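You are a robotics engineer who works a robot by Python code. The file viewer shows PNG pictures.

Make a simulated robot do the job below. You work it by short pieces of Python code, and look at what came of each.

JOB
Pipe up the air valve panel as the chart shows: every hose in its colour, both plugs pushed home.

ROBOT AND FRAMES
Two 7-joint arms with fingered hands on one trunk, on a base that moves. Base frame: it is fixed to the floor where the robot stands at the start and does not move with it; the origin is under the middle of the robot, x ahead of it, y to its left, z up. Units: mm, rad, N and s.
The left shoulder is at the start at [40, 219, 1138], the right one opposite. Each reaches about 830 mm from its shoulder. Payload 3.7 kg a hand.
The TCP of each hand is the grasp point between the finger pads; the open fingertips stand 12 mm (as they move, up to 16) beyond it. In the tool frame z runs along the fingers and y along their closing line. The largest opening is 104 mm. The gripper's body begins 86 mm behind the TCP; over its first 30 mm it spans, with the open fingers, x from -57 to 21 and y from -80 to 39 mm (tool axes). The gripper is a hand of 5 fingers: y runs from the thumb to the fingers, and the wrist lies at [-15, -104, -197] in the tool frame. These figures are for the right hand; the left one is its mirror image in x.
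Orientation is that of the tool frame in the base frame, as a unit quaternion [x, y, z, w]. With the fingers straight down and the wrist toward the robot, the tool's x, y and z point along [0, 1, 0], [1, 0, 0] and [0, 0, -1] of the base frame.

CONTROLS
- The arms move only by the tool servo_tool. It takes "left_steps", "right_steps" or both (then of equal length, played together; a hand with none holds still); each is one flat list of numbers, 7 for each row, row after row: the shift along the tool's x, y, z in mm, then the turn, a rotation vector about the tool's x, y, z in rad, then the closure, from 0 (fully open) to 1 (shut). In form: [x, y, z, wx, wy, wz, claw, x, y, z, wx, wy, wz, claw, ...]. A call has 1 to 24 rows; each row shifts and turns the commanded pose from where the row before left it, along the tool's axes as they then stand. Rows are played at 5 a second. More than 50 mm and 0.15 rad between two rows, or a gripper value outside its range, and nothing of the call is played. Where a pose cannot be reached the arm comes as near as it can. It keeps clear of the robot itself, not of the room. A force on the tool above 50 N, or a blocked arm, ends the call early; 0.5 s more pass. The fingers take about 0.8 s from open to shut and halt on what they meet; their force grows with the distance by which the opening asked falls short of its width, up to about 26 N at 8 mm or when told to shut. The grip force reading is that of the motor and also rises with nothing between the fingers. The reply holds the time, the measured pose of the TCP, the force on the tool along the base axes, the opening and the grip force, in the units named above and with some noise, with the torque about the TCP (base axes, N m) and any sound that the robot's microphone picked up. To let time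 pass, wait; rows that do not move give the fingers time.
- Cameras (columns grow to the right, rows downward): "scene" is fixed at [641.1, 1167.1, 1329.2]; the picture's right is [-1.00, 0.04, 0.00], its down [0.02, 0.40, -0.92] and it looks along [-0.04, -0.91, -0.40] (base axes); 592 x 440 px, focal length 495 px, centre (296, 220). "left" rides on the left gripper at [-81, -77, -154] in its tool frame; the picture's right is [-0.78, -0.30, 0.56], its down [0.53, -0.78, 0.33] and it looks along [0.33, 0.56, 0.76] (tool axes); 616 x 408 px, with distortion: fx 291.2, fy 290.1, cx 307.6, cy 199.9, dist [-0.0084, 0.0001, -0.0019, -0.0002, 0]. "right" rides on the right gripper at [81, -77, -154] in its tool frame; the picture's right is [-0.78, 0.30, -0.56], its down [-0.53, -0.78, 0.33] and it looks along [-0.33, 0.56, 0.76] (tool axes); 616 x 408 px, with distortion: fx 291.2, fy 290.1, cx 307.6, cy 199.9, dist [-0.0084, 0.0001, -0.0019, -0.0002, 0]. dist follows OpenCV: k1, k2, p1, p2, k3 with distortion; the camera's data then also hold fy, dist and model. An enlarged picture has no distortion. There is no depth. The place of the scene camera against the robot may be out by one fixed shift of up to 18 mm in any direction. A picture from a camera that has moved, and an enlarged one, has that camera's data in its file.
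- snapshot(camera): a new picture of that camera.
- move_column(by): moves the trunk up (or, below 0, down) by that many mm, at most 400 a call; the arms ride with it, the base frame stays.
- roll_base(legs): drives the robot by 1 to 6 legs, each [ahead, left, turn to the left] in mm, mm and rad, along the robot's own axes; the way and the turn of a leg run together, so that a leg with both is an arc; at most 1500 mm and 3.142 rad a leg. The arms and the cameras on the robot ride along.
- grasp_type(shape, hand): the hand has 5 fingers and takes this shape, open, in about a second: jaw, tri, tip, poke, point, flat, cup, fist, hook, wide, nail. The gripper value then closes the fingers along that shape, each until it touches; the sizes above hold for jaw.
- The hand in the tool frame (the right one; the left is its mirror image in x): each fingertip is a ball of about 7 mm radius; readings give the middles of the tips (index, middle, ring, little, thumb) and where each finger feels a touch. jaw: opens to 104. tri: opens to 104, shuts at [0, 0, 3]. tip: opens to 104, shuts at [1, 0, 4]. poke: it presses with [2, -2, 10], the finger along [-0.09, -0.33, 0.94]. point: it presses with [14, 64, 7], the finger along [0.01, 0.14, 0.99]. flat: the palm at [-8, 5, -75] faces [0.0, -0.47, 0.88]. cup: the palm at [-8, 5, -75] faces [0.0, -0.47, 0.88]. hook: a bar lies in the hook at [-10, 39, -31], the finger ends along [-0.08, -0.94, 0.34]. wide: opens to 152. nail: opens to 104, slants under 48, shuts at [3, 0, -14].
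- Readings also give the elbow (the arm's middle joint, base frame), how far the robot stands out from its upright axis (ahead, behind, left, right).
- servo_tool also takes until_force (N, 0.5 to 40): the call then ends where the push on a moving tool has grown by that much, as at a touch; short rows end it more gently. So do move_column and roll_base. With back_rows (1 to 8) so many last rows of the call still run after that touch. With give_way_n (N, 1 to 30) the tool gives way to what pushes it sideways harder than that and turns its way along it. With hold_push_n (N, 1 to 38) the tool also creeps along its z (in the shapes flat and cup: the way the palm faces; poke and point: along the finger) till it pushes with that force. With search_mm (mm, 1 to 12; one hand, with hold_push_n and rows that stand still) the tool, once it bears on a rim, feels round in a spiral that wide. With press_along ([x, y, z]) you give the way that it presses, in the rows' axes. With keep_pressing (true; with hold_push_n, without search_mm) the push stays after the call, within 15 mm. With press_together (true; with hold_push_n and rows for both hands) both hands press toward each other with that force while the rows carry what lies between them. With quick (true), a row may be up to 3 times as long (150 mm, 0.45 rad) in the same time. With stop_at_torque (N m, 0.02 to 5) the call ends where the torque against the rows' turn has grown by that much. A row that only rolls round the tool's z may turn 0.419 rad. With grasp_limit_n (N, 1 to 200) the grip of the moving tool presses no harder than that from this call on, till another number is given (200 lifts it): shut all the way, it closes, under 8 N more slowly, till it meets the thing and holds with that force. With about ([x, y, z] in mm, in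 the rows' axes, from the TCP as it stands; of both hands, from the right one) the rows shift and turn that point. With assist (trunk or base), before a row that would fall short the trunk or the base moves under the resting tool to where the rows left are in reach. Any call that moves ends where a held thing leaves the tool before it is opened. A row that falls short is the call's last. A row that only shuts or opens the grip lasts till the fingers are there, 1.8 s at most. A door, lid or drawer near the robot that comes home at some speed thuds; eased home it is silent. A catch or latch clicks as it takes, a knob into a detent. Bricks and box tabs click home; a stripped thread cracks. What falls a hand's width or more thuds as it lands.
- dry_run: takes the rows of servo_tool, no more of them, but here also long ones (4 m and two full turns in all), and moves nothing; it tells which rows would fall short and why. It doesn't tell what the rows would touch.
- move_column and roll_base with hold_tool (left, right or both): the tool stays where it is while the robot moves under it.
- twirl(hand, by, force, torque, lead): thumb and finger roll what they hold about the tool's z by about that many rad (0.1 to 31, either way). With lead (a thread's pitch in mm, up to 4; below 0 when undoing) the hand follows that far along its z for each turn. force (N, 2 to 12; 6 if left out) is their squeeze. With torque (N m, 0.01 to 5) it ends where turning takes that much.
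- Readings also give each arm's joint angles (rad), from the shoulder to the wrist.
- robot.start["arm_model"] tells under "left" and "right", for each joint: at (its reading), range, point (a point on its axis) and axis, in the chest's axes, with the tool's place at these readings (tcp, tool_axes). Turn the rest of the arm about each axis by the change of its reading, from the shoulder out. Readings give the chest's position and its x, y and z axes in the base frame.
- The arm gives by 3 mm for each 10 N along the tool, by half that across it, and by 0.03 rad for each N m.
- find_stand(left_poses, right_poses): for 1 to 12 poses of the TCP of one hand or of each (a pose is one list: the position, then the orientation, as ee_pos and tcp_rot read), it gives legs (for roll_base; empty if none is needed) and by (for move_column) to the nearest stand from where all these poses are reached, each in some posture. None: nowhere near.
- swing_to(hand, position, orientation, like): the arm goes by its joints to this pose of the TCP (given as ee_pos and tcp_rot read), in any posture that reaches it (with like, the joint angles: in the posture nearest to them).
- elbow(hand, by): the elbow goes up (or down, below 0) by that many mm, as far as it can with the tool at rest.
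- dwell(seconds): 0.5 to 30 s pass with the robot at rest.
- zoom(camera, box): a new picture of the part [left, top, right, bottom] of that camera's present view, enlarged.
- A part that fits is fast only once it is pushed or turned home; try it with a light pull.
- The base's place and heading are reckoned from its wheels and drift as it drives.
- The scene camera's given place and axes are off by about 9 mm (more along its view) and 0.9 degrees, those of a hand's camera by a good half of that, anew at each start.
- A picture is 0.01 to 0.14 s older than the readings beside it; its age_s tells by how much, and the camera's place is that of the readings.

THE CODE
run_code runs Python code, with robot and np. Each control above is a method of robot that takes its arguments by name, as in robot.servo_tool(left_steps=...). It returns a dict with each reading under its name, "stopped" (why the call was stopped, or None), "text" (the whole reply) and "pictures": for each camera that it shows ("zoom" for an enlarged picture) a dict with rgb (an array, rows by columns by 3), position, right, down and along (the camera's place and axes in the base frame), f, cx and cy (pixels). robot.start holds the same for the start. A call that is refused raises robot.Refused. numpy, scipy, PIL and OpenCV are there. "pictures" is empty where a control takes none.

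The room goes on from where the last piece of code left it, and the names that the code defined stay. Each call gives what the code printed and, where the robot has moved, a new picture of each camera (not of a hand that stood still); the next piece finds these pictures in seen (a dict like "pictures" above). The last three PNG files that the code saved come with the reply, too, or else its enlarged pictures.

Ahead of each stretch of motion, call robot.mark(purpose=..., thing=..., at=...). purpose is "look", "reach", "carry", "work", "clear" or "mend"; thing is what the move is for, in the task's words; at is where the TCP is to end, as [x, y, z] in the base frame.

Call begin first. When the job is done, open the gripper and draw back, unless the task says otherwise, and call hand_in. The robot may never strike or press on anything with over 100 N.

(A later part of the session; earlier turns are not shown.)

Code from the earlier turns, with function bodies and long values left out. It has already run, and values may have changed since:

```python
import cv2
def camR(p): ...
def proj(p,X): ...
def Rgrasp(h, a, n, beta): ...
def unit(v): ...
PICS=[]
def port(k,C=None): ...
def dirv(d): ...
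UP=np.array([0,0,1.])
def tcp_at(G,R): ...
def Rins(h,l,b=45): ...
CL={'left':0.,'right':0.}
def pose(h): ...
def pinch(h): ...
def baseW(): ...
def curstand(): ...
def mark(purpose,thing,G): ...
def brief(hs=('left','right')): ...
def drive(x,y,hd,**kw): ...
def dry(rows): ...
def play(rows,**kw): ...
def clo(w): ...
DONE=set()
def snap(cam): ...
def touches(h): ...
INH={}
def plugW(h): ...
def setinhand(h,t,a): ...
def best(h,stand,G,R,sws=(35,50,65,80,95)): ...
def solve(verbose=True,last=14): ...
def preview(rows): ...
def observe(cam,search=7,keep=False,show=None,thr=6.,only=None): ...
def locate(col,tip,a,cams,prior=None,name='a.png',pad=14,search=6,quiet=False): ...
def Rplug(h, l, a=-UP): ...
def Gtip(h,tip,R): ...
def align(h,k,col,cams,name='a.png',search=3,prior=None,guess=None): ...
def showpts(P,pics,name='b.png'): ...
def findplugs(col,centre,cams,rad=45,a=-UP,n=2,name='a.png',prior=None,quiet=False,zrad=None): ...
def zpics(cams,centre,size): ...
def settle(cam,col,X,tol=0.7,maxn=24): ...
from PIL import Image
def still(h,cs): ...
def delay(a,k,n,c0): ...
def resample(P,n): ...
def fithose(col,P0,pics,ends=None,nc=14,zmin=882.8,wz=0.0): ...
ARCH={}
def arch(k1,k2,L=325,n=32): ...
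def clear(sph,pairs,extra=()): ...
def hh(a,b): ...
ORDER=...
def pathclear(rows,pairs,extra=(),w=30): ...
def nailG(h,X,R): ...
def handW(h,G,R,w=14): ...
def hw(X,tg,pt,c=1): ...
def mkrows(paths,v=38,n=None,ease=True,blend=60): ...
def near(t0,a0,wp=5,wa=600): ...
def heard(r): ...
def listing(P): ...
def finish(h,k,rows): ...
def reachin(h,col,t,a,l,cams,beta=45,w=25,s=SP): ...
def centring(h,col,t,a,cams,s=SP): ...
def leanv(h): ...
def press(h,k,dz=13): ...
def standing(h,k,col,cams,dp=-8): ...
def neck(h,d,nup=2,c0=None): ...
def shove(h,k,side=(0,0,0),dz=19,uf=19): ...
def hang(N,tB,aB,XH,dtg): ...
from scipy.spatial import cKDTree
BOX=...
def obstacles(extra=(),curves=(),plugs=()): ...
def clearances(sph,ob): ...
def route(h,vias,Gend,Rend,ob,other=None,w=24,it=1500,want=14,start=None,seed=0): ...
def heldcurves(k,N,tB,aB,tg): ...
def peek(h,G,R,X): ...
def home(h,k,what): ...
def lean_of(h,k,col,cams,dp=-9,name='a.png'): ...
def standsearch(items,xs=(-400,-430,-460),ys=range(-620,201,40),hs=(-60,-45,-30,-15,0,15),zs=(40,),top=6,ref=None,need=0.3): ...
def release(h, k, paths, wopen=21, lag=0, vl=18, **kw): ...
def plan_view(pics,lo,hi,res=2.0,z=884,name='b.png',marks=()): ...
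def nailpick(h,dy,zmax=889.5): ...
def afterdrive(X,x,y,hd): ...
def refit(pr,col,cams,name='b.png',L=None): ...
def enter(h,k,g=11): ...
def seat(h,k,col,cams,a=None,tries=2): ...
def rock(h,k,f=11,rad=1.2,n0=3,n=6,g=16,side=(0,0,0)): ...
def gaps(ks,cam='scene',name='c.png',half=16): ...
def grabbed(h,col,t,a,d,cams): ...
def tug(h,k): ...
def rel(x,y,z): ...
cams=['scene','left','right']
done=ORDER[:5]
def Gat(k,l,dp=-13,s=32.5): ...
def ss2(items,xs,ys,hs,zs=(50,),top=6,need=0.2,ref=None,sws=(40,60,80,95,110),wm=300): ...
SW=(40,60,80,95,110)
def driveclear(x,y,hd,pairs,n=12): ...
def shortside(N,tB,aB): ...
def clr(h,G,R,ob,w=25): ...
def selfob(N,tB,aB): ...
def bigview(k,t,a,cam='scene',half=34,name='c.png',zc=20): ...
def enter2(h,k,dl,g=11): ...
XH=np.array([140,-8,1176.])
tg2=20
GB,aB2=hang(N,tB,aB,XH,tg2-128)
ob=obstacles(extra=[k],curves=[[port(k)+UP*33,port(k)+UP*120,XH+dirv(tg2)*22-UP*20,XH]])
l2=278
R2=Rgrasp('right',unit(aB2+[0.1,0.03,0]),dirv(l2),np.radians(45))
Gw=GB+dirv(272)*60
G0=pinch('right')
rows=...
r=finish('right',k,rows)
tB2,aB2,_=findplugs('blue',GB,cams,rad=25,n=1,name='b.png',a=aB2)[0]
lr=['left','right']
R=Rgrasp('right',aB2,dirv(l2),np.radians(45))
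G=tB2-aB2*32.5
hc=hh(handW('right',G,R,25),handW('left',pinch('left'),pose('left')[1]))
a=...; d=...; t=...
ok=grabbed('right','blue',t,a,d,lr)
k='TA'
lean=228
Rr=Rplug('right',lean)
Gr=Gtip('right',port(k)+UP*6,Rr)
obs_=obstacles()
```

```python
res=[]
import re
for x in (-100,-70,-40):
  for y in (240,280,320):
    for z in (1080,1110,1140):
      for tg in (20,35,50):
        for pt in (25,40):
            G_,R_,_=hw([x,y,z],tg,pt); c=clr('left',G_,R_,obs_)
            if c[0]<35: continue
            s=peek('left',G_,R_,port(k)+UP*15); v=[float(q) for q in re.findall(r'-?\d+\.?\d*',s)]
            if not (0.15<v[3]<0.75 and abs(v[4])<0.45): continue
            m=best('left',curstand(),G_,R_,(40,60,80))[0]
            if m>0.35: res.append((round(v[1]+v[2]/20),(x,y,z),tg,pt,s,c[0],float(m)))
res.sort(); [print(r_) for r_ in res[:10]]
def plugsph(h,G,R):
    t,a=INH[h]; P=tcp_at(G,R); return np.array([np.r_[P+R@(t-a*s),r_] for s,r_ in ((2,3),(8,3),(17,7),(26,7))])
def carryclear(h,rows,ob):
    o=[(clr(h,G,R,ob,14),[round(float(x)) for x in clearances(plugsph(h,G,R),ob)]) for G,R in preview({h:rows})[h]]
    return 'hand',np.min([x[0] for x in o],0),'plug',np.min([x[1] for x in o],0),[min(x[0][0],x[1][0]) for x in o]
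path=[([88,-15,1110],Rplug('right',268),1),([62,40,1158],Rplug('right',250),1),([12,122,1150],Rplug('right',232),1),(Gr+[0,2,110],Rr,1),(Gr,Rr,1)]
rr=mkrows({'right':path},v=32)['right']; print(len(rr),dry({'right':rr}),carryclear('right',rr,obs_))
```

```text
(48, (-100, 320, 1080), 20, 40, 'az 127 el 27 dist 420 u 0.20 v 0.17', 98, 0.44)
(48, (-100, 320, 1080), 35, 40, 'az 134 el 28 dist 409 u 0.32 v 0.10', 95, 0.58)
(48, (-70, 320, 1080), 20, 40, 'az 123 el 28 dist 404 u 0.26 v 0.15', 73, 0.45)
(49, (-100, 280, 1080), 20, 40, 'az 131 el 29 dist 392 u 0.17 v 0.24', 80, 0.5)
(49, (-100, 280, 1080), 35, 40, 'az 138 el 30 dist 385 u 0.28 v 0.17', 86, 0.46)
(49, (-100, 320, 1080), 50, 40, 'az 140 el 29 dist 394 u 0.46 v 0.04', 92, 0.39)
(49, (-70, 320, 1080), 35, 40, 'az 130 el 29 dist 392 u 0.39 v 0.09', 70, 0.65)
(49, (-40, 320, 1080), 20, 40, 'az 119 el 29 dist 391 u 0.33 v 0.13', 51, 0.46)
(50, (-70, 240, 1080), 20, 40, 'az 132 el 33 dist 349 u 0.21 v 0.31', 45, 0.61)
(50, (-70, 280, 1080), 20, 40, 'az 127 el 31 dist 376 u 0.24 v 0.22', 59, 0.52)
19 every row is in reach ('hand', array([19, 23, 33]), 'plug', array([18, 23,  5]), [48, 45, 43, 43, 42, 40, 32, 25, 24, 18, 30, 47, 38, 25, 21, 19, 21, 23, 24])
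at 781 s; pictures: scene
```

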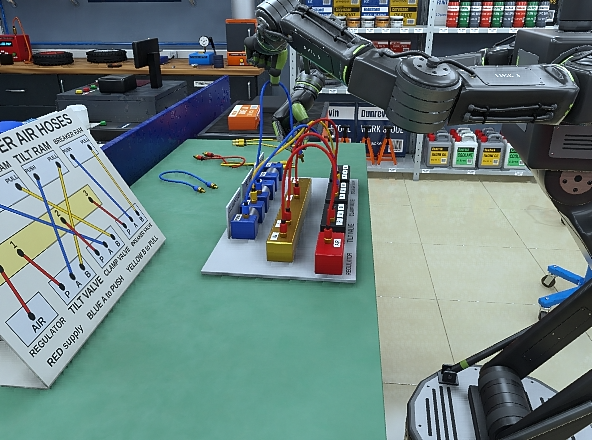

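```python
LP=hw([-85,265,1088],32,40,clo(20))
def handoff2(h,path,holder_path,wait=5,vh=40,v=30):
    g='left' if h=='right' else 'right'
    c0=CL[g]; CL[g]=clo(32); rl=mkrows({g:holder_path},v=vh)[g]; CL[g]=c0
    rl=np.r_[still(g,[clo(18),clo(32)])[g],rl]; rr=mkrows({h:path},v=v)[h]
    n=max(len(rl),len(rr)+wait); rows={g:delay(rl,0,n,1),h:delay(rr,wait,n,1)}; tx=dry(rows)
    print(n,tx,pathclear(rows,[p for p in ORDER if p[0] in DONE and p[1] in DONE],w=16)); return rows if tx.startswith('every') else None
rows=handoff2('right',path,[hw([134,4,1208],20,25,clo(32)),hw([30,170,1200],26,30,clo(26)),hw([-65,250,1140],30,36,clo(20)),LP],wait=5,vh=38,v=32)
pc=pathclear(rows,done,w=16)
if rows is not None and pc['hands'][0]>25 and pc['left'][1][1][0][0]>20:
    mark('carry','second plug of blue hose to TA',Gr); r=play(rows); print(r['stopped']); brief(); print(touches('right'))
    g=plugW('right'); t,a=align('right',k,'blue',cams,search=4,guess=g,prior=near(*g,wp=0.2,wa=100)); setinhand('right',t,a)
```

```text
24 every row is in reach {'left': [('plug', ((120, 'AIR'), 15)), ('hose', ((73, 'AIR'), 11)), ('panel', (149, 15))], 'right': [('plug', ((19, 'TP'), 22)), ('hose', ((18, 'TP'), 20)), ('panel', (33, 23))], 'hands': (41, 0)}
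None
left joints allow a turn about the tool's z of: [2.618, -1.396] | right joints allow a turn about the tool's z of: [0.873, -2.443]
left G [ -75.8  257.7 1072.8] F [-0.2  0.4 -0.1] w 19.7 gf 0.0 elb [-461.  505. 1187.] q [ 1.57  1.81 -1.66  2.04  2.85 -0.73 -1.45]
right G [ -3.6 131.1 969.2] F [ 0.1  0.3 -0.2] w 11.3 gf 10.1 elb [-147. -207. 1098.] q [ 1.28 -0.14 -1.6   1.68  0.35 -1.74  2.67]
['right_fingertips: [[0.9, 11.3, 3.2], [-8.3, -2.1, -59.1], [-24.8, -4.1, -65.7], [-37.6, -6.0, -70.2], [1.2, -11.1, 1.6]]', 'right_touch: [[1.8, 5.6, 3.5], -, -, -, [0.9, -6.7, 3.7]]']
right ports 6 offset [3.09 0.5 ] spread [0.3  0.11]
['left ring 10.5 [-2.  -1.5]'] tip-port [-10.55  -5.97   4.96] a [-0.23 -0.12 -0.97] scores [194, 333, 168]
right in hand: tip [-27.3  -3.1  23.2] a [-0.84 -0.07  0.54] beta 57.5 s 33.8 axis off [ 1.1 -0.8  1.6]
at 788 s; pictures: scene, right, left, z.png, a.png
```

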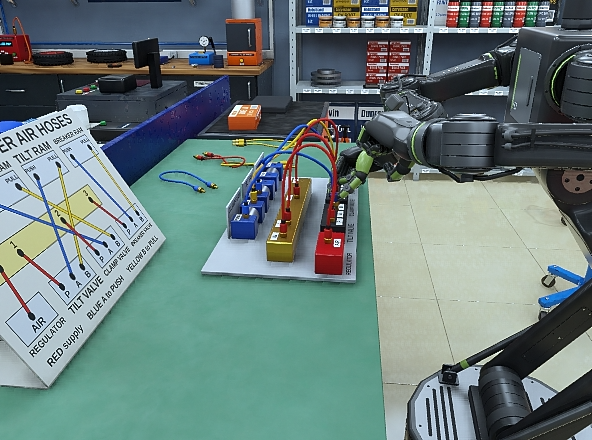

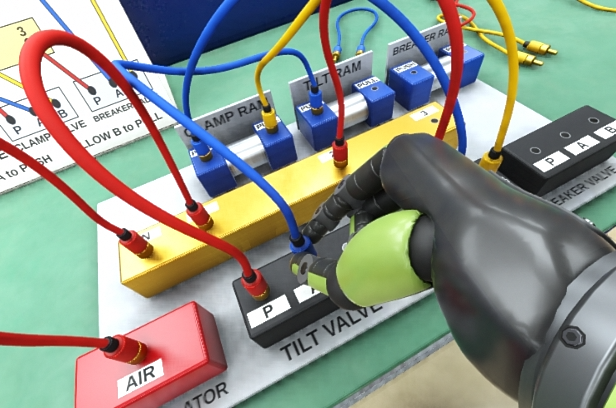

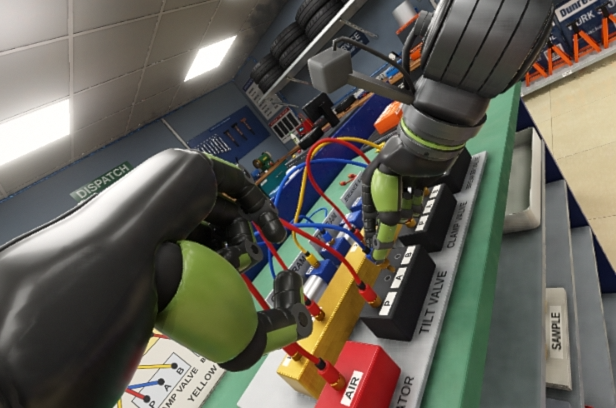

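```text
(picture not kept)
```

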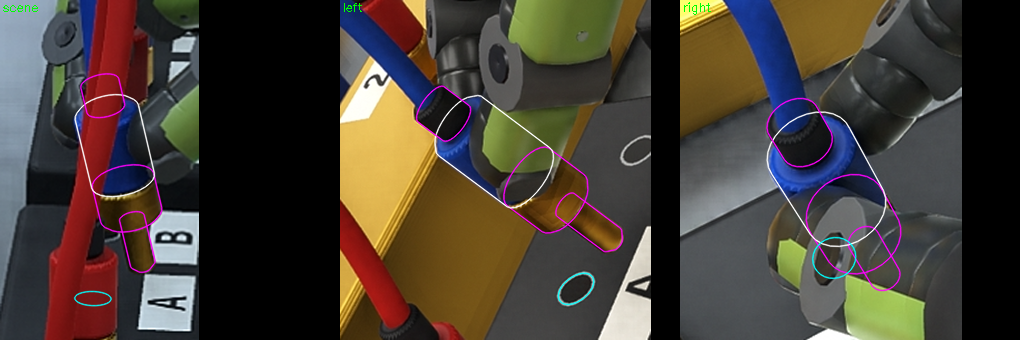

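```python
t,a=plugW('right')
for l in (218,222,226,230):
    R=Rplug('right',l); 
    print(l,[clr('right',Gtip('right',port(k)+UP*z,R),R,obs_,14) for z in (4,-13)],clear(handW('right',Gtip('right',port(k)-UP*13,R),R,14),done),best('right',curstand(),Gtip('right',port(k),R),R,SW))
P0=np.array([port('Tpush')+UP*33,[166,55,1010],[150,110,1030],[130,170,1040],[80,190,1050],[30,160,1030],t-a*46])
pics=zpics(cams,[80,130,1010],300); Pt=fithose('blue',resample(P0,34)[0],pics,(P0[0],P0[-1]),nc=10); showpts(Pt,pics); listing(Pt)
```

```text
218 [[23, 21, 30], [25, 19, 14]] {'plug': (19, 'TP'), 'hose': (25, 'TP'), 'panel': 14} (0.22, 60)
222 [[24, 21, 28], [26, 19, 12]] {'plug': (20, 'TP'), 'hose': (26, 'TP'), 'panel': 12} (0.26, 60)
226 [[24, 22, 27], [22, 20, 10]] {'plug': (17, 'CP'), 'hose': (22, 'CP'), 'panel': 10} (0.31, 60)
230 [[18, 20, 27], [17, 15, 10]] {'plug': (12, 'CP'), 'hose': (17, 'CP'), 'panel': 10} (0.35, 60)
length 332
0:(168,39,965)44 1:(170,41,974)66 2:(170,44,984)112 3:(168,47,993)131 4:(164,51,1001)136 5:(159,56,1009)135 6:(153,62,1015)131 7:(148,69,1020)126 8:(143,76,1024)121 9:(138,84,1028)117 10:(134,93,1031)114 11:(130,102,1033)109 12:(128,112,1035)104 13:(126,121,1037)97 14:(125,131,1039)90 15:(126,141,1040)85 16:(127,151,1041)85 17:(127,161,1042)97 18:(125,171,1043)129 19:(116,175,1042)166 20:(106,175,1040)185 21:(97,174,1037)194 22:(87,171,1035)201 23:(79,167,1032)208 24:(70,162,1028)212 25:(63,157,1024)214 26:(55,152,1020)213 27:(48,147,1015)210 28:(40,143,1010)207 29:(32,139,1005)202 30:(24,136,999)196 31:(16,135,993)189 32:(8,134,987)180 33:(0,134,981)176
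at 788 s; pictures: b.png
```

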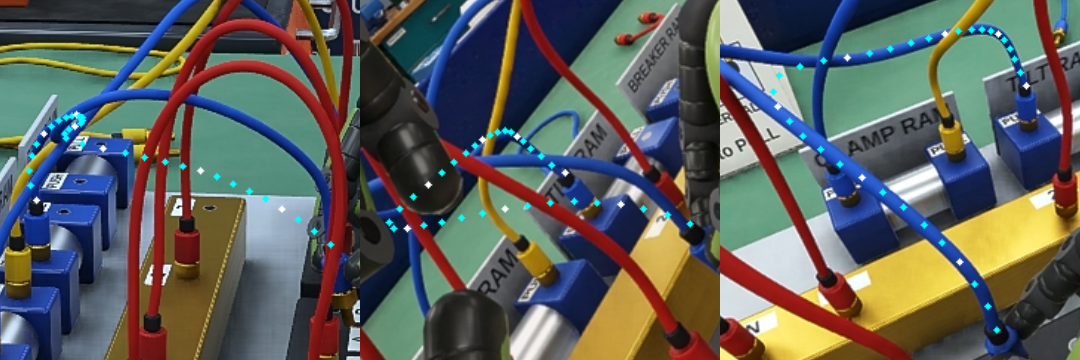

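```python
R=Rplug('right',225); G=Gtip('right',port(k)+UP*5,R)
rows=mkrows({'right':[(G,R,1)]},n=4); print(dry(rows))
mark('carry','second plug of blue hose to TA',G); r=play(rows,grasp_limit_n=15); brief(['right']); print(touches('right'))
g=plugW('right'); t,a=align('right',k,'blue',cams,search=3,guess=g,prior=near(*g,wp=0.2,wa=60)); setinhand('right',t,a)
```

```text
every row is in reach
STOPPED: stopped in row 4 (right hand): the held thing left the tool; the commanded pose is now the measured one
right joints allow a turn about the tool's z of: [0.873, -3.84] | stopped in row 4 (right hand): the held thing left the tool; the commanded pose is now the measured one
right G [  0.3 134.3 971.7] F [ 0.1  0.  -0.4] w 0.2 gf 10.2 elb [-165. -214. 1047.] q [ 1.11 -0.1  -1.62  1.73 -0.07 -1.71  2.7 ]
['right_fingertips: [[1.9, 9.4, 5.2], [-8.5, -4.0, -47.4], [-25.2, -7.5, -56.3], [-35.8, -8.2, -61.9], [0.0, -6.0, 2.1]]']
right ports 3 offset [ 4.38 -0.27] spread [0.54 0.23]
['left ring 10.4 [-2.  -1.5]'] tip-port [ 4.33 -4.8   2.69] a [ 0.08 -0.06 -1.  ] scores [75, 73, 23]
right in hand: tip [-32.4   2.9  23.8] a [-0.84  0.02  0.55] beta 57.0 s 38.3 axis off [-0.3  2.2 -0.5]
at 789 s; pictures: scene, right, z.png, a.png
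```

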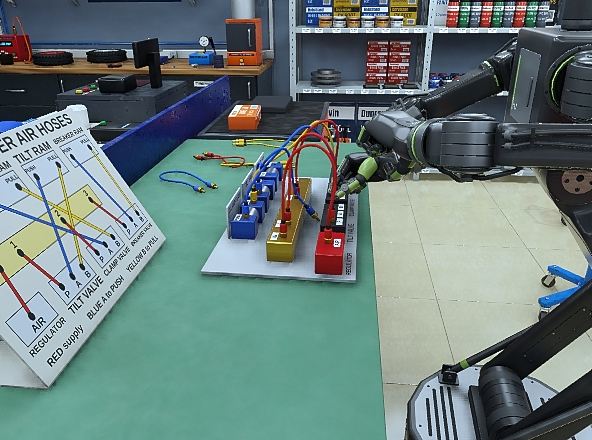

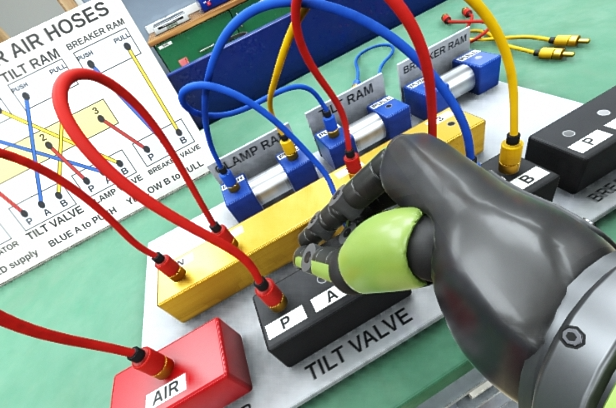

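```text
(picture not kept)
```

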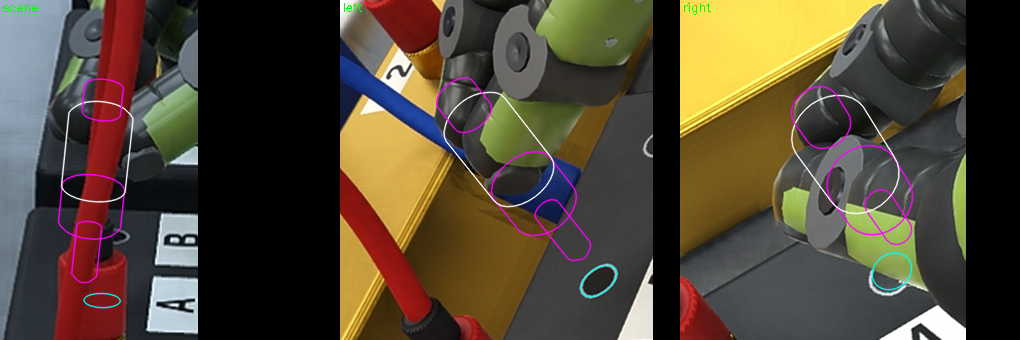

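```python
INH.pop('right',None)
ps=zpics(['scene','left'],[55,115,960],190); Image.fromarray(np.vstack([cv2.resize(p['rgb'],(800,int(800*p['rgb'].shape[0]/p['rgb'].shape[1]))) for p in ps])).save('a.png')
p=zpics(['right'],[90,120,990],260)[0]; Image.fromarray(p['rgb']).save('b.png'); Image.fromarray(snap('left')['rgb']).save('c.png')
```

```text
at 789 s; pictures: a.png, b.png, c.png
```

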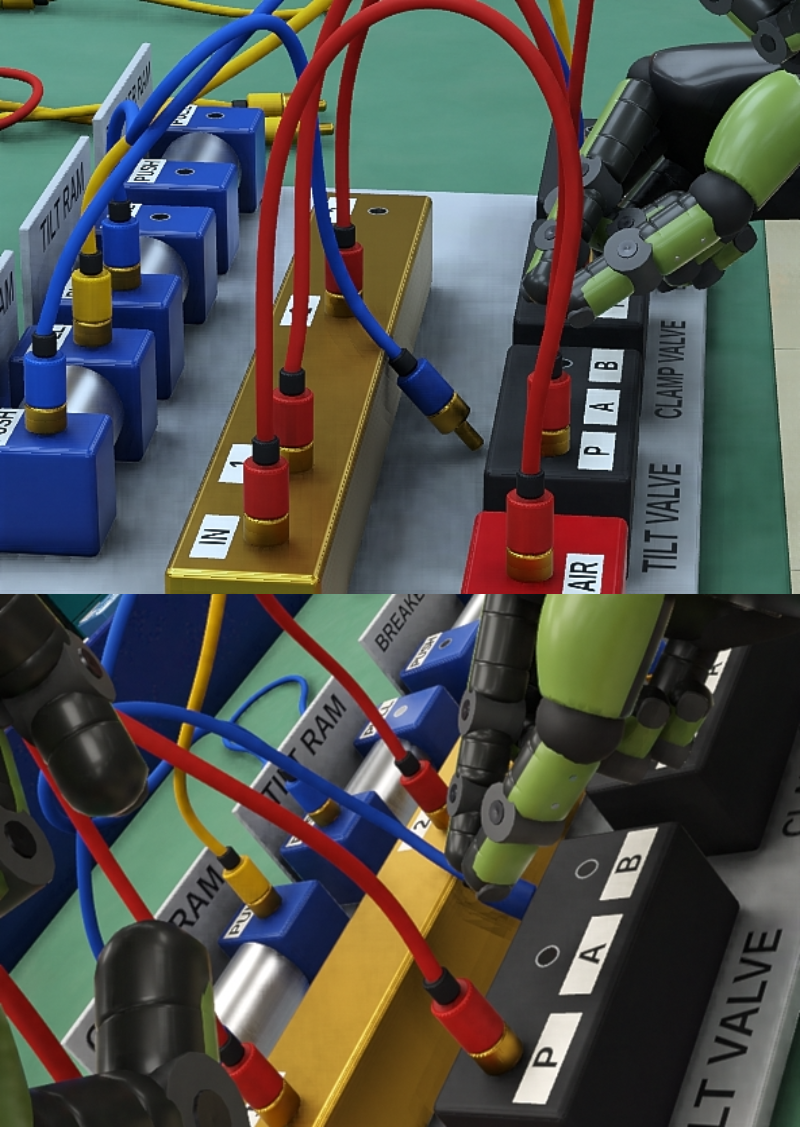

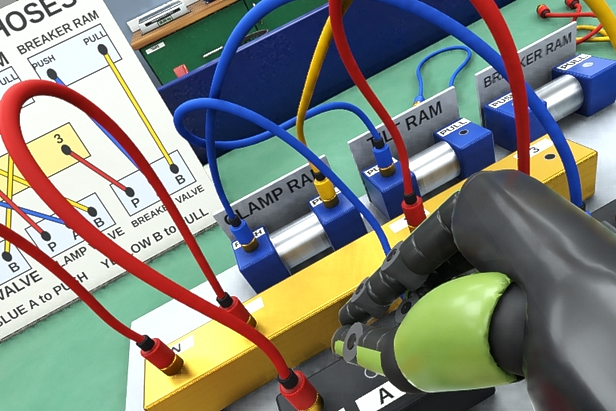

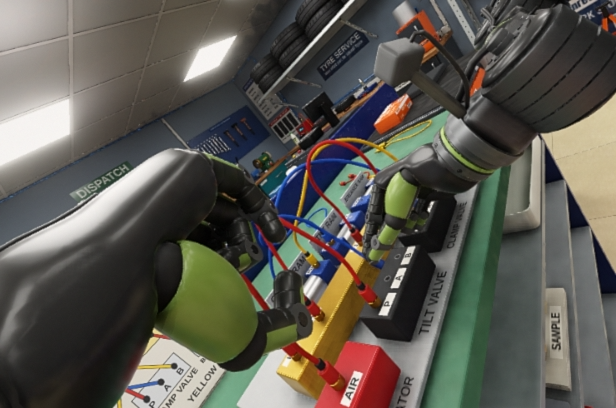

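```python
def tri(ps,uvs):
    A=np.zeros((3,3));b=np.zeros(3)
    for p,uv in zip(ps,uvs):
        d=unit(camR(p).T@np.array([(uv[0]-p['cx'])/p['f'],(uv[1]-p['cy'])/p['f'],1])); M=np.eye(3)-np.outer(d,d); A+=M; b+=M@p['position']
    return np.linalg.solve(A,b)
tP,aP=locate('blue',[25,105,898],[-0.66,0,-0.75],['scene','left'],search=12,name='a.png'); 
pics=zpics(cams,[110,115,990],240)
P0=np.array([port('Tpush')+UP*33,[172,50,1000],[170,95,1015],[160,150,1015],[135,180,1025],[105,160,1035],[88,120,1000],[76,106,955],tP-aP*46])
ims=[]
for p in pics:
    im=np.ascontiguousarray(p['rgb']).copy()
    for i,x in enumerate(proj(p,P0)): cv2.circle(im,(int(x[0]),int(x[1])),3,(255,0,255),-1); cv2.putText(im,str(i),(int(x[0])+3,int(x[1])),0,.45,(255,255,255),1)
    ims.append(im); print(im.shape)
Image.fromarray(np.vstack([cv2.copyMakeBorder(i,0,0,0,616-i.shape[1],0) for i in ims])).save('b.png')
```

```text
tip [ 29.4  90.3 894.3] a [-0.65 -0.03 -0.76] G [ 49.5  91.3 917.9] az 183 scores [242, 165]
(440, 592, 3)
(411, 616, 3)
(411, 616, 3)
at 789 s; pictures: a.png, b.png
```

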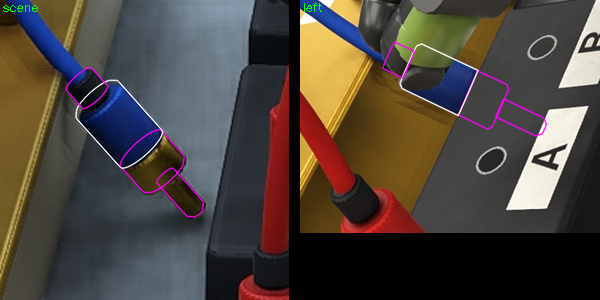

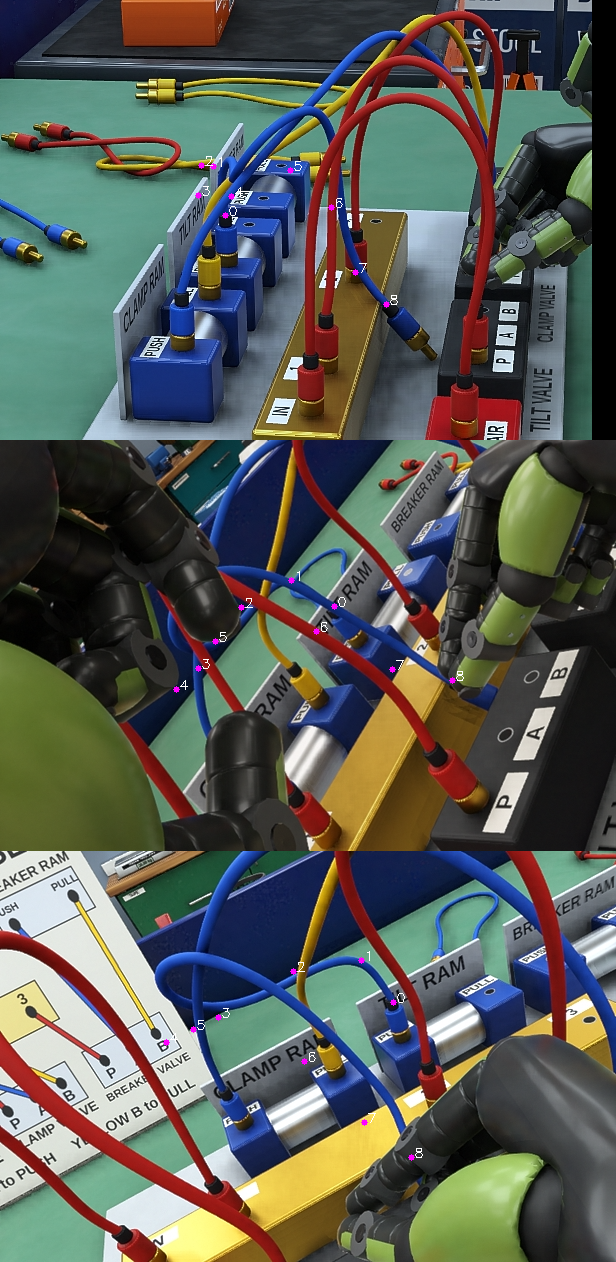

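```python
P0=np.array([port('Tpush')+UP*33,[170,55,1003],[165,95,1015],[155,135,1025],[135,158,1048],[108,142,1062],[94,112,1040],[87,95,1000],[77,88,955],tP-aP*46])
Pt=fithose('blue',resample(P0,34)[0],pics,(P0[0],P0[-1]),nc=12); showpts(Pt,pics); listing(Pt)
for pr,col in ((('CA','Cpush'),'blue'),(('CB','Cpull'),'yellow'),(('CP','M2'),'red')):
    A_=refit(pr,col,cams,name='c.png' if col=='blue' else 'a.png')
    if np.linalg.norm(A_-resample(arch(*pr),34)[0],axis=1).max()<25: ARCH[pr]=A_
print(BOX)
```

```text
length 345
0:(168,39,965)38 1:(170,41,974)64 2:(170,44,984)107 3:(168,49,994)119 4:(165,55,1001)119 5:(161,62,1008)114 6:(157,71,1012)108 7:(155,80,1015)103 8:(153,90,1017)101 9:(151,100,1020)99 10:(149,110,1022)99 11:(148,120,1026)98 12:(147,130,1029)98 13:(145,140,1031)99 14:(143,150,1034)103 15:(141,160,1036)145 16:(134,157,1040)230 17:(130,147,1041)245 18:(125,138,1042)241 19:(120,129,1042)232 20:(113,121,1040)223 21:(105,115,1036)214 22:(98,111,1030)209 23:(92,108,1022)210 24:(87,105,1013)224 25:(85,102,1004)250 26:(85,99,994)265 27:(85,95,984)260 28:(84,92,974)240 29:(82,90,964)213 30:(78,88,954)190 31:(73,88,945)174 32:(67,89,937)164 33:(60,92,930)160
length 381
('CA', 'Cpush') top [  67.   90. 1094.] max shift 10
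length 377
('CB', 'Cpull') top [  47.   42. 1092.] max shift 7
length 323
('CP', 'M2') top [  22.   68. 1101.] max shift 9
[([-30, -195, 880], [18, 295, 931]), ([60, -90, 880], [104, 280, 931]), ([148, -195, 880], [192, 195, 931]), ([196, -200, 880], [201, 200, 958]), ([-90, -600, 800], [540, 800, 881])]
at 789 s; pictures: b.png, c.png, a.png
```

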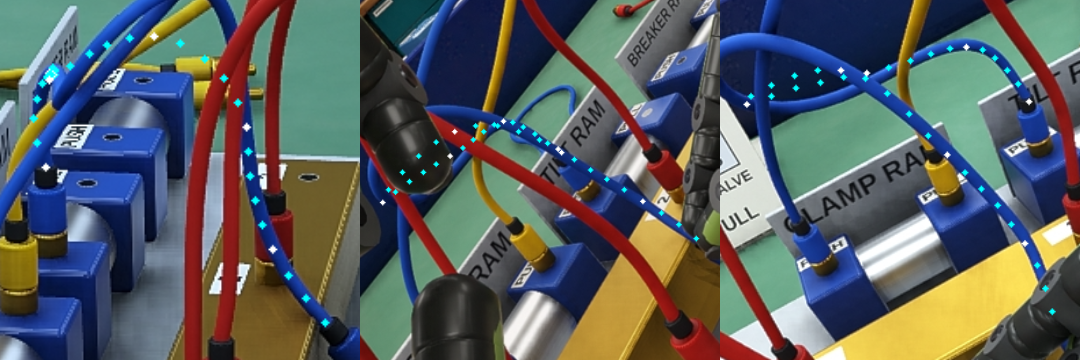

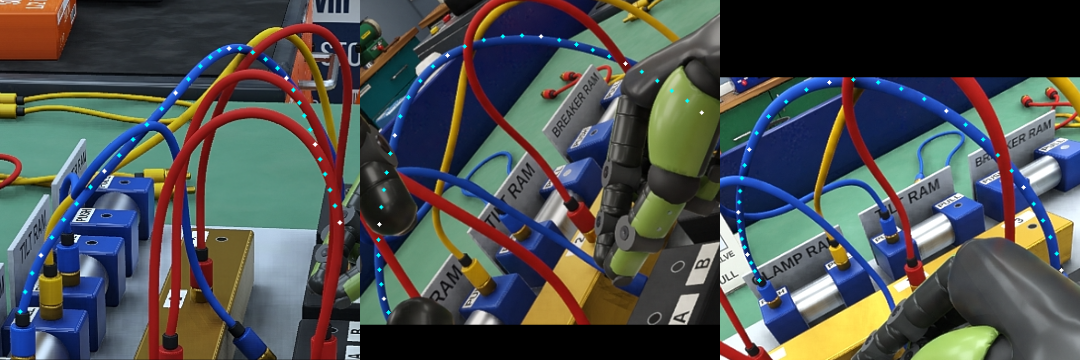

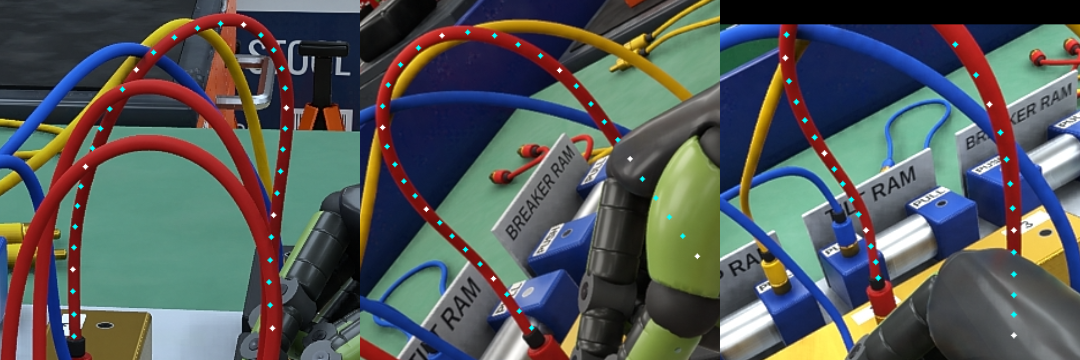

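```python
DONE2=set(DONE); hoses=[resample(arch(*p),50)[0] for p in done]
obx=(cKDTree(np.vstack(hoses)),cKDTree(np.array([port(k_)+UP*z for k_ in DONE for z in (5,12,19,26)])))
n0=unit(UP-aP*(aP@UP)); m=np.cross(aP,n0); m*=-np.sign(m[1]); print(n0,m)
Gp=tP-aP*32
for ps_ in (-10,0,10,20,30):
    row=[]
    for be in (45,55,65,75,85):
        n=np.cos(np.radians(ps_))*n0+np.sin(np.radians(ps_))*m; R=Rgrasp('right',aP,n,np.radians(be))
        row.append((be,clr('right',Gp,R,obx,22),float(best('right',curstand(),Gp,R,SW)[0])))
    print(ps_,row)
for be in (55,65,75):
    print(be,[(l,[clr('right',port('TA')+UP*(32+z),Rins('right',l,be),obx,14) for z in (-5,-13)]) for l in (200,215,225)])
```

```text
[-0.76 -0.04  0.65] [ 0.05 -1.   -0.  ]
-10 [(45, [-22, 18, 1], -1.0), (55, [-27, 19, 2], -1.0), (65, [-24, 17, 2], -1.0), (75, [-10, 11, 2], -1.0), (85, [-3, 5, -7], -0.47)]
0 [(45, [-36, 13, 1], -1.0), (55, [-25, 10, 3], -1.0), (65, [-11, 7, 3], -0.24), (75, [-15, 6, 3], -0.16), (85, [-4, 2, -8], -0.13)]
10 [(45, [-10, 8, -3], -1.0), (55, [-2, 1, 0], -0.11), (65, [-4, -4, 1], -0.03), (75, [-7, -7, 1], 0.02), (85, [-5, -8, -9], 0.03)]
20 [(45, [-6, 2, -7], -0.06), (55, [-10, -11, -4], 0.06), (65, [-9, -10, -2], 0.12), (75, [-10, -15, -3], 0.14), (85, [-6, -12, -9], 0.12)]
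30 [(45, [-12, -1, -8], 0.09), (55, [-19, -6, -8], 0.19), (65, [-11, -13, -6], 0.25), (75, [-19, -10, -9], 0.27), (85, [-17, -9, -10], 0.23)]
55 [(200, [[18, 14, 21], [19, 13, 13]]), (215, [[21, 16, 21], [23, 16, 13]]), (225, [[22, 17, 19], [24, 17, 11]])]
65 [(200, [[18, 14, 21], [20, 14, 13]]), (215, [[21, 16, 14], [23, 16, 8]]), (225, [[22, 18, 6], [25, 17, 0]])]
75 [(200, [[19, 14, 12], [21, 14, 7]]), (215, [[21, 16, 6], [23, 16, -2]]), (225, [[23, 18, -4], [25, 18, -4]])]
at 789 s; pictures: none, as the robot has not moved
```

```python
def Rgap(ps_,be): n=np.cos(np.radians(ps_))*n0+np.sin(np.radians(ps_))*m; return Rgrasp('right',aP,n,np.radians(be))
it=[('right',Gp,Rgap(-4,72)),('right',port('TA')+UP*27,Rins('right',205,60))]
o=ss2(it,(-470,-510,-550),range(-40,401,55),(-45,-30,-15,0),top=8,need=0.15,wm=800)
# left nails on the hose
Tt=np.gradient(Pt,axis=0); res=[]
for i in range(22,31):
    a_=unit(Tt[i]); e1=unit(np.array([-1,0,0.])-a_*(-a_[0])); e2=np.cross(a_,e1)
    for ph in range(-60,61,15):
        n=np.cos(np.radians(ph))*e1+np.sin(np.radians(ph))*e2
        for be in (45,60,75,90):
            for sg in (1,-1):
                R=Rgrasp('left',a_*sg,n,np.radians(be if sg==1 else 180-be)); G=nailG('left',Pt[i],R); c=clr('left',G,R,obx)
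                if c[0]>-4 and c[1]>4 and c[2]>3: res.append((float(best('left',curstand(),G,R,(20,40,60,80,100))[0]),i,ph,be,sg,c,R[:,2].round(2)))
res.sort(key=lambda x:-min(x[0],.4)*40-x[5][0]); [print(r_) for r_ in res[:14]]
```

```text
(-15, -550, 235, -15, 50, [(0.27, 95), (0.55, 40)])
   (22, -550, 290, -15, 50, [(0.29, 95), (0.63, 40)])
   (36, -550, 345, -15, 50, [(0.34, 95), (0.61, 40)])
   (42, -550, 400, -15, 50, [(0.4, 95), (0.61, 60)])
   (92, -550, 290, 0, 50, [(0.15, 95), (0.43, 60)])
   (96, -550, 400, 0, 50, [(0.28, 95), (0.39, 60)])
   (98, -550, 345, 0, 50, [(0.21, 95), (0.39, 60)])
   (125, -510, 235, -15, 50, [(0.16, 95), (0.46, 40)])
(0.43, 29, 30, 45, 1, [11, 12, 24], array([ 0.39, -0.51, -0.77]))
(0.48, 25, 30, 90, 1, [8, 10, 5], array([ 0.86, -0.51,  0.07]))
(0.45, 26, 15, 75, 1, [7, 20, 12], array([ 0.93, -0.33, -0.19]))
(0.46, 25, 15, 75, 1, [6, 18, 27], array([ 0.9 , -0.35, -0.27]))
(0.4, 26, 15, 60, 1, [6, 17, 26], array([ 0.82, -0.38, -0.42]))
(0.44, 26, 30, 75, 1, [6, 5, 7], array([ 0.83, -0.55, -0.11]))
(0.46, 27, 15, 75, 1, [6, 20, 4], array([ 0.92, -0.33, -0.22]))
(0.44, 28, 30, 45, 1, [6, 19, 28], array([ 0.5 , -0.55, -0.67]))
(0.47, 29, 30, 60, 1, [6, 6, 14], array([ 0.58, -0.56, -0.59]))
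(0.35, 30, 30, 60, 1, [8, 8, 15], array([ 0.47, -0.49, -0.73]))
(0.4, 27, 15, 60, 1, [5, 16, 19], array([ 0.81, -0.38, -0.45]))
(0.45, 28, 30, 60, 1, [5, 5, 16], array([ 0.66, -0.58, -0.47]))
(0.65, 30, 45, 45, 1, [5, 13, 13], array([ 0.15, -0.57, -0.81]))
(0.46, 24, 15, 90, 1, [4, 21, 32], array([ 0.92, -0.34, -0.2 ]))
at 789 s; pictures: none, as the robot has not moved
```

```python
for pr in (('TP','M1'),('AIR','IN')):
    A_=refit(pr,'red',cams,name='a.png' if pr[0]=='TP' else 'b.png')
    if np.linalg.norm(A_-resample(arch(*pr),34)[0],axis=1).max()<25: ARCH[pr]=A_
def detail(h,G,R,w=21):
    s=handW(h,G,R,w); o={}
    for p in done:
        A_=resample(arch(*p),60)[0]; D=np.linalg.norm(s[:,None,:3]-A_,axis=2)-s[:,3:]-2.7; i=np.unravel_index(D.argmin(),D.shape)
        if D.min()<12: o[p[0]]=(round(D.min()),int(i[0]),int(A_[i[1],2]))
    c=clear(s,done); o['plug']=c['plug']; o['panel']=c['panel']; return o
for ps_ in (-8,-4,0,4):
    for be in (68,73,78,82): print(ps_,be,detail('right',Gp,Rgap(ps_,be)))
```

```text
length 314
('TP', 'M1') top [  36.  174. 1098.] max shift 17
length 319
('AIR', 'IN') top [  35.  250. 1096.] max shift 14
-8 68 {'TP': (-16, 47, 1094), 'plug': (4, 'TP'), 'panel': 3}
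-8 73 {'TP': (-10, 47, 1097), 'plug': (1, 'TP'), 'panel': 3}
-8 78 {'TP': (-5, 47, 1094), 'plug': (0, 'TP'), 'panel': 2}
-8 82 {'TP': (-1, 47, 1087), 'plug': (1, 'TP'), 'panel': -3}
-4 68 {'TP': (-22, 47, 1096), 'plug': (8, 'CP'), 'panel': 4}
-4 73 {'TP': (-18, 47, 1097), 'plug': (7, 'CP'), 'panel': 4}
-4 78 {'CP': (11, 21, 964), 'TP': (-13, 47, 1091), 'plug': (7, 'TP'), 'panel': 1}
-4 82 {'CP': (11, 21, 964), 'TP': (-7, 47, 1087), 'plug': (7, 'CP'), 'panel': -3}
0 68 {'CP': (8, 22, 986), 'TP': (-18, 47, 1097), 'plug': (3, 'CP'), 'panel': 3}
0 73 {'CP': (8, 22, 981), 'TP': (-20, 47, 1096), 'plug': (1, 'CP'), 'panel': 3}
0 78 {'CP': (7, 21, 964), 'TP': (-14, 47, 1091), 'plug': (2, 'CP'), 'panel': 1}
0 82 {'CP': (7, 21, 964), 'TP': (-6, 47, 1083), 'plug': (2, 'CP'), 'panel': -4}
4 68 {'CP': (3, 22, 986), 'TP': (-10, 47, 1097), 'plug': (-2, 'CP'), 'panel': 2}
4 73 {'CP': (2, 22, 981), 'TP': (-11, 47, 1094), 'plug': (-5, 'CP'), 'panel': 2}
4 78 {'CP': (2, 22, 975), 'TP': (-7, 47, 1087), 'plug': (-4, 'CP'), 'panel': 0}
4 82 {'CP': (3, 6, 981), 'TP': (0, 47, 1083), 'plug': (-3, 'CP'), 'panel': -5}
at 789 s; pictures: a.png, b.png
```

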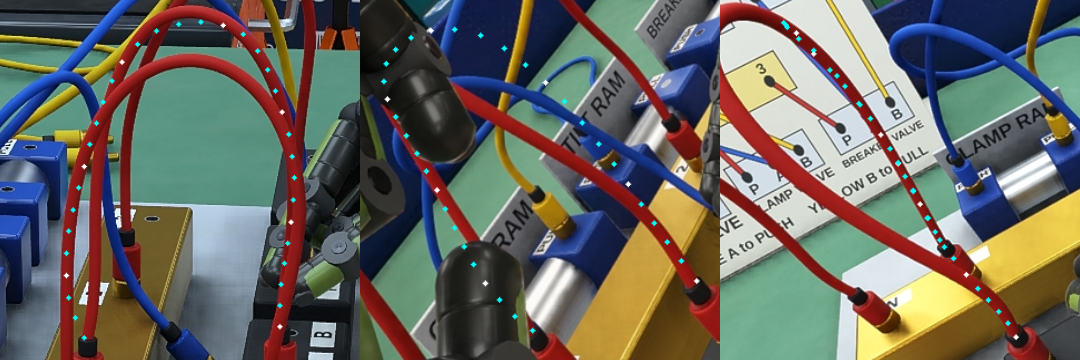

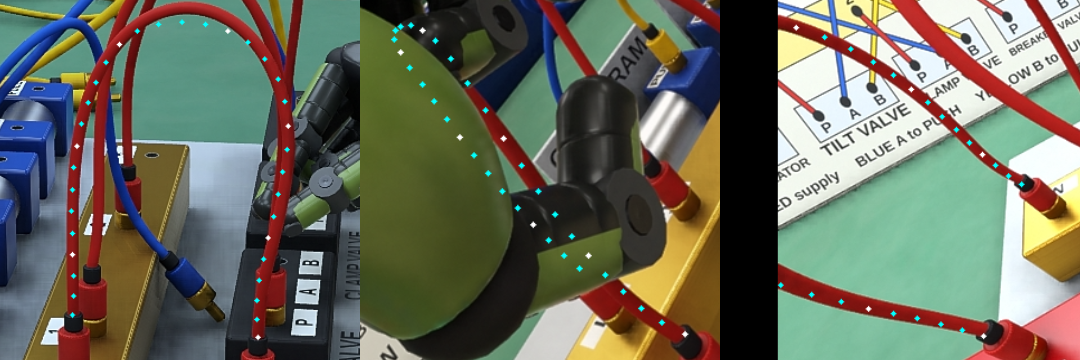

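```python
P0=np.array([port('TP')+UP*33,[0,178,1020],[8,200,1075],[40,215,1097],[72,210,1070],[82,198,1015],port('M1')+UP*33])
pics=zpics(cams,[40,200,1030],200); A_=fithose('red',resample(P0,34)[0],pics,(P0[0],P0[-1]),nc=10); showpts(A_,pics,'a.png'); print(A_[A_[:,2].argmax()]); ATP=A_
tgt=(-545,240,-15)
for u in (0,.33,.66,1):
    st=tuple(np.array(baseW())*(1-u)+np.array(tgt)*u)+(curstand()[3],); print(np.round(st),best('right',st,pinch('right'),pose('right')[1],SW),best('right',st,Gp,Rgap(-4,75),SW))
mark('mend','blue plug that slipped into the gap',pinch('right'))
r=drive(*tgt,hold_tool='right'); print(r['stopped']); brief()
observe('right',12,True); observe('left',12,True); solve()
```

```text
length 308
[  37.66  202.97 1088.55]
[-475.  -32.   -3.   51.] (0.29, 60) (-0.26, 80)
[-498.   58.   -7.   51.] (0.45, 60) (0.02, 80)
[-521.  148.  -11.   51.] (0.57, 60) (0.11, 80)
[-545.  240.  -15.   51.] (0.61, 60) (0.23, 80)
base [-474.67  -31.95   -3.3 ]
stopped in leg 1: the held thing left the tool; the commanded pose is now the measured one
STOPPED: stopped in leg 1: the held thing left the tool; the commanded pose is now the measured one
stopped in leg 1: the held thing left the tool; the commanded pose is now the measured one
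left G [ -76.2  257.5 1073.1] F [-0.5  0.2  0.8] w 19.7 gf 0.1 elb [-466.  505. 1186.] q [ 1.57  1.81 -1.66  2.04  2.85 -0.73 -1.44]
right G [  0.3 134.3 971.7] F [ 1.4  0.1 -0.4] w 0.2 gf 15.1 elb [-165. -214. 1047.] q [ 1.11 -0.1  -1.62  1.73 -0.07 -1.71  2.7 ]
right ports 4 offset [ 4.13 -0.13] spread [0.79 0.46]
left ports 3 offset [1.55 1.55] spread [0.39 0.08]
left [ 6.44 -4.06  3.49 -0.47 -0.76 -0.16] +- [0.48 0.46 0.51]
right [-3.63  3.99 -0.54 -0.24 -0.63 -0.2 ] +- [0.33 0.33 0.49]
scene [10.31  4.22 10.52  0.07  0.99  0.09] +- [1.63 0.61 1.33]
scale 0.9882 zp 931.1 +- 0.4 stand [-501.78 -187.57    9.07] cost 58.6
(94, 'right', 3, 0.5, array([-1.2 , -0.25, -0.13,  0.54, -2.24,  0.32]))
(95, 'right', 4, 0.5, array([-0.11,  0.17,  0.05, -0.18, -3.31,  0.63]))
(96, 'left', 3, 0.2, array([ 0.11, -0.21,  0.25,  0.46,  0.32, -0.66]))
at 791 s; pictures: scene, a.png, z.png
```

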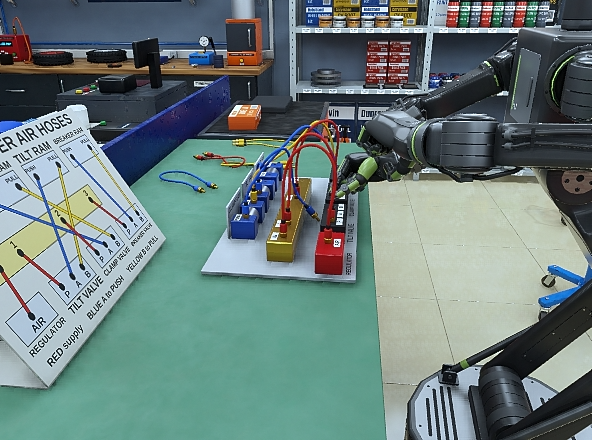

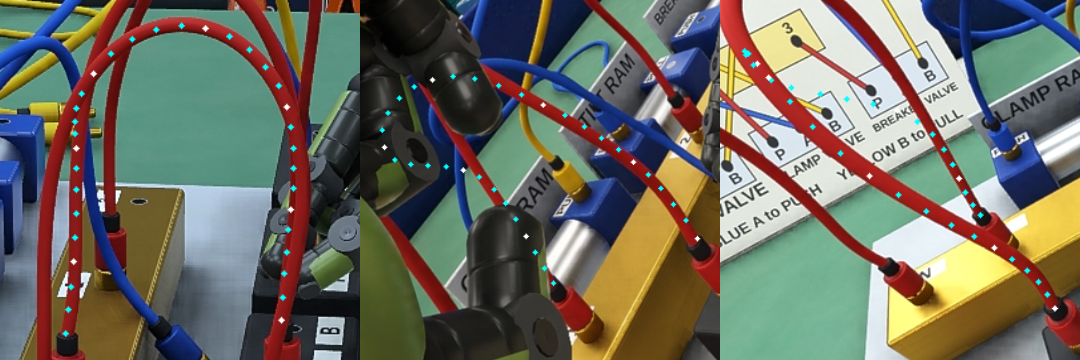

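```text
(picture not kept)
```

```python
ATP[:,2]=964+(ATP[:,2]-964)*1.06; ARCH['TP','M1']=ATP
r=play(still('right',[clo(20)]),grasp_limit_n=10); print(r['stopped'])
r=drive(*tgt,hold_tool='right'); print(r['stopped']); brief()
observe('right',12,True); observe('left',12,True); solve()
```

```text
None
base [-541.54  238.69  -15.8 ]
None
left G [ -92.8  432.5 1073.7] F [-0.4  0.8  0.3] w 19.7 gf 0.1 elb [-417.  754. 1184.] q [ 1.57  1.81 -1.66  2.04  2.85 -0.73 -1.45]
right G [ -0.1 120.5 971.7] F [ 1.1  0.1 -0.6] w 17.1 gf 0.1 elb [-340. -191. 1087.] q [ 1.21  0.52 -1.58  1.92  0.05 -1.09  2.59]
right ports 2 offset [ -0.53 -12.  ] spread [0.14 0.  ]
left ports 2 offset [-2.28 -8.33] spread [0.32 0.3 ]
left [ 6.39 -4.08  3.6  -0.47 -0.76 -0.18] +- [0.5  0.47 0.53]
right [-3.64  4.   -0.52 -0.23 -0.63 -0.21] +- [0.33 0.33 0.5 ]
scene [ 9.99  4.27 10.33  0.07  0.97  0.08] +- [1.63 0.61 1.33]
scale 0.9884 zp 931.1 +- 0.4 stand [-500.26 -179.12    9.42] cost 57.8
(96, 'left', 3, 0.2, array([ 0.06, -0.15,  0.19,  0.46,  0.29, -0.6 ]))
(97, 'right', 2, 0.3, array([-0.29,  0.06, -0.21, -0.16, -0.5 ,  0.16]))
(98, 'left', 2, 0.6, array([ 0.28, -0.06,  0.43,  1.47,  0.99, -0.93]))
at 798 s; pictures: scene, right, left, z.png
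```

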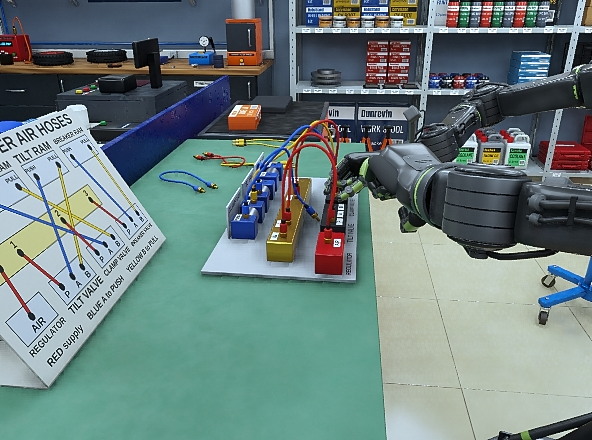

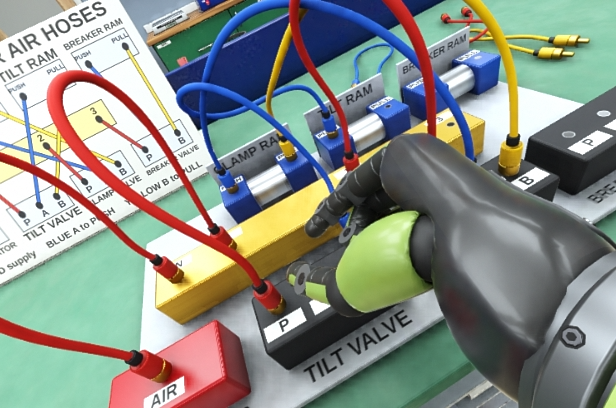

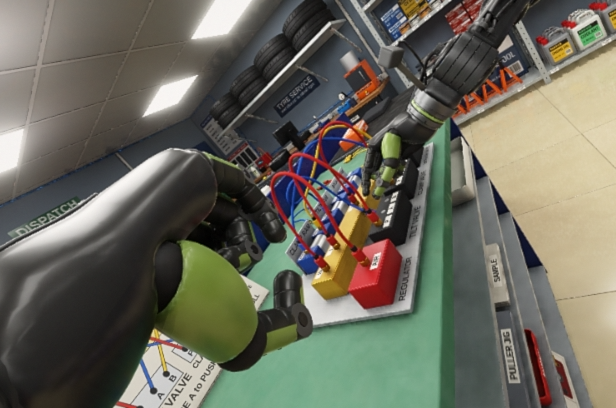

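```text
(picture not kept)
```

```python
del PICS[-2:]
observe('right',7,True); observe('left',7,True); solve(); brief(); print(baseW())
tP,aP=locate('blue',tP,aP,['scene','right'],search=2,name='a.png',prior=near(tP,aP,0.5,200))
Gp=tP-aP*32
for ps_ in (-6,-3,0):
    for be in (66,71,76): print(ps_,be,detail('right',Gp,Rgap(ps_,be),20),best('right',curstand(),Gp,Rgap(ps_,be),SW))
```

```text
right ports 4 offset [ 0.68 -0.57] spread [0.1  0.06]
left ports 2 offset [-2.36  2.9 ] spread [0.18 0.21]
left [ 6.39 -4.09  3.6  -0.47 -0.75 -0.18] +- [0.5  0.47 0.53]
right [-3.63  4.02 -0.52 -0.24 -0.63 -0.2 ] +- [0.33 0.33 0.5 ]
scene [10.04  4.28 10.3   0.07  0.98  0.08] +- [1.62 0.61 1.33]
scale 0.9884 zp 931.1 +- 0.4 stand [-500.49 -178.82    9.44] cost 58.1
(96, 'left', 3, 0.2, array([ 0.05, -0.15,  0.18,  0.45,  0.26, -0.59]))
(97, 'right', 4, 0.4, array([-0.33,  0.09, -0.2 ,  0.34,  0.12,  0.18]))
(98, 'left', 2, 0.5, array([ 0.33, -0.09,  0.5 ,  1.61,  1.15, -1.01]))
left G [ -95.5  443.9 1073.7] F [-0.4  0.8  0.3] w 19.7 gf 0.1 elb [-421.  764. 1184.] q [ 1.57  1.81 -1.66  2.04  2.85 -0.73 -1.45]
right G [ -0.8 132.5 971.7] F [ 1.1  0.1 -0.6] w 17.1 gf 0.1 elb [-339. -181. 1087.] q [ 1.21  0.52 -1.58  1.92  0.05 -1.09  2.59]
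[-543.01  247.17  -15.43]
tip [ 29.4  88.  892.5] a [-0.65 -0.01 -0.76] G [ 49.4  88.4 916.2] az 181 scores [281, 71]
-6 66 {'TP': (-7, 42, 1054), 'plug': (8, 'CP'), 'panel': 3} (0.27, 95)
-6 71 {'TP': (-6, 48, 1092), 'plug': (7, 'CP'), 'panel': 3} (0.26, 95)
-6 76 {'CP': (11, 21, 964), 'TP': (-8, 48, 1087), 'plug': (7, 'CP'), 'panel': 2} (0.22, 80)
-3 66 {'CP': (9, 22, 986), 'TP': (-2, 42, 1054), 'plug': (4, 'CP'), 'panel': 4} (0.31, 95)
-3 71 {'CP': (9, 22, 981), 'TP': (1, 48, 1090), 'plug': (2, 'CP'), 'panel': 4} (0.27, 95)
-3 76 {'CP': (7, 21, 964), 'TP': (0, 47, 1090), 'plug': (3, 'CP'), 'panel': 2} (0.25, 80)
0 66 {'CP': (5, 22, 986), 'TP': (5, 42, 1054), 'plug': (0, 'CP'), 'panel': 3} (0.35, 95)
0 71 {'CP': (4, 22, 981), 'TP': (9, 48, 1090), 'plug': (-2, 'CP'), 'panel': 3} (0.28, 80)
0 76 {'CP': (4, 21, 964), 'TP': (8, 47, 1087), 'plug': (-2, 'CP'), 'panel': 2} (0.29, 80)
at 798 s; pictures: z.png, a.png
```

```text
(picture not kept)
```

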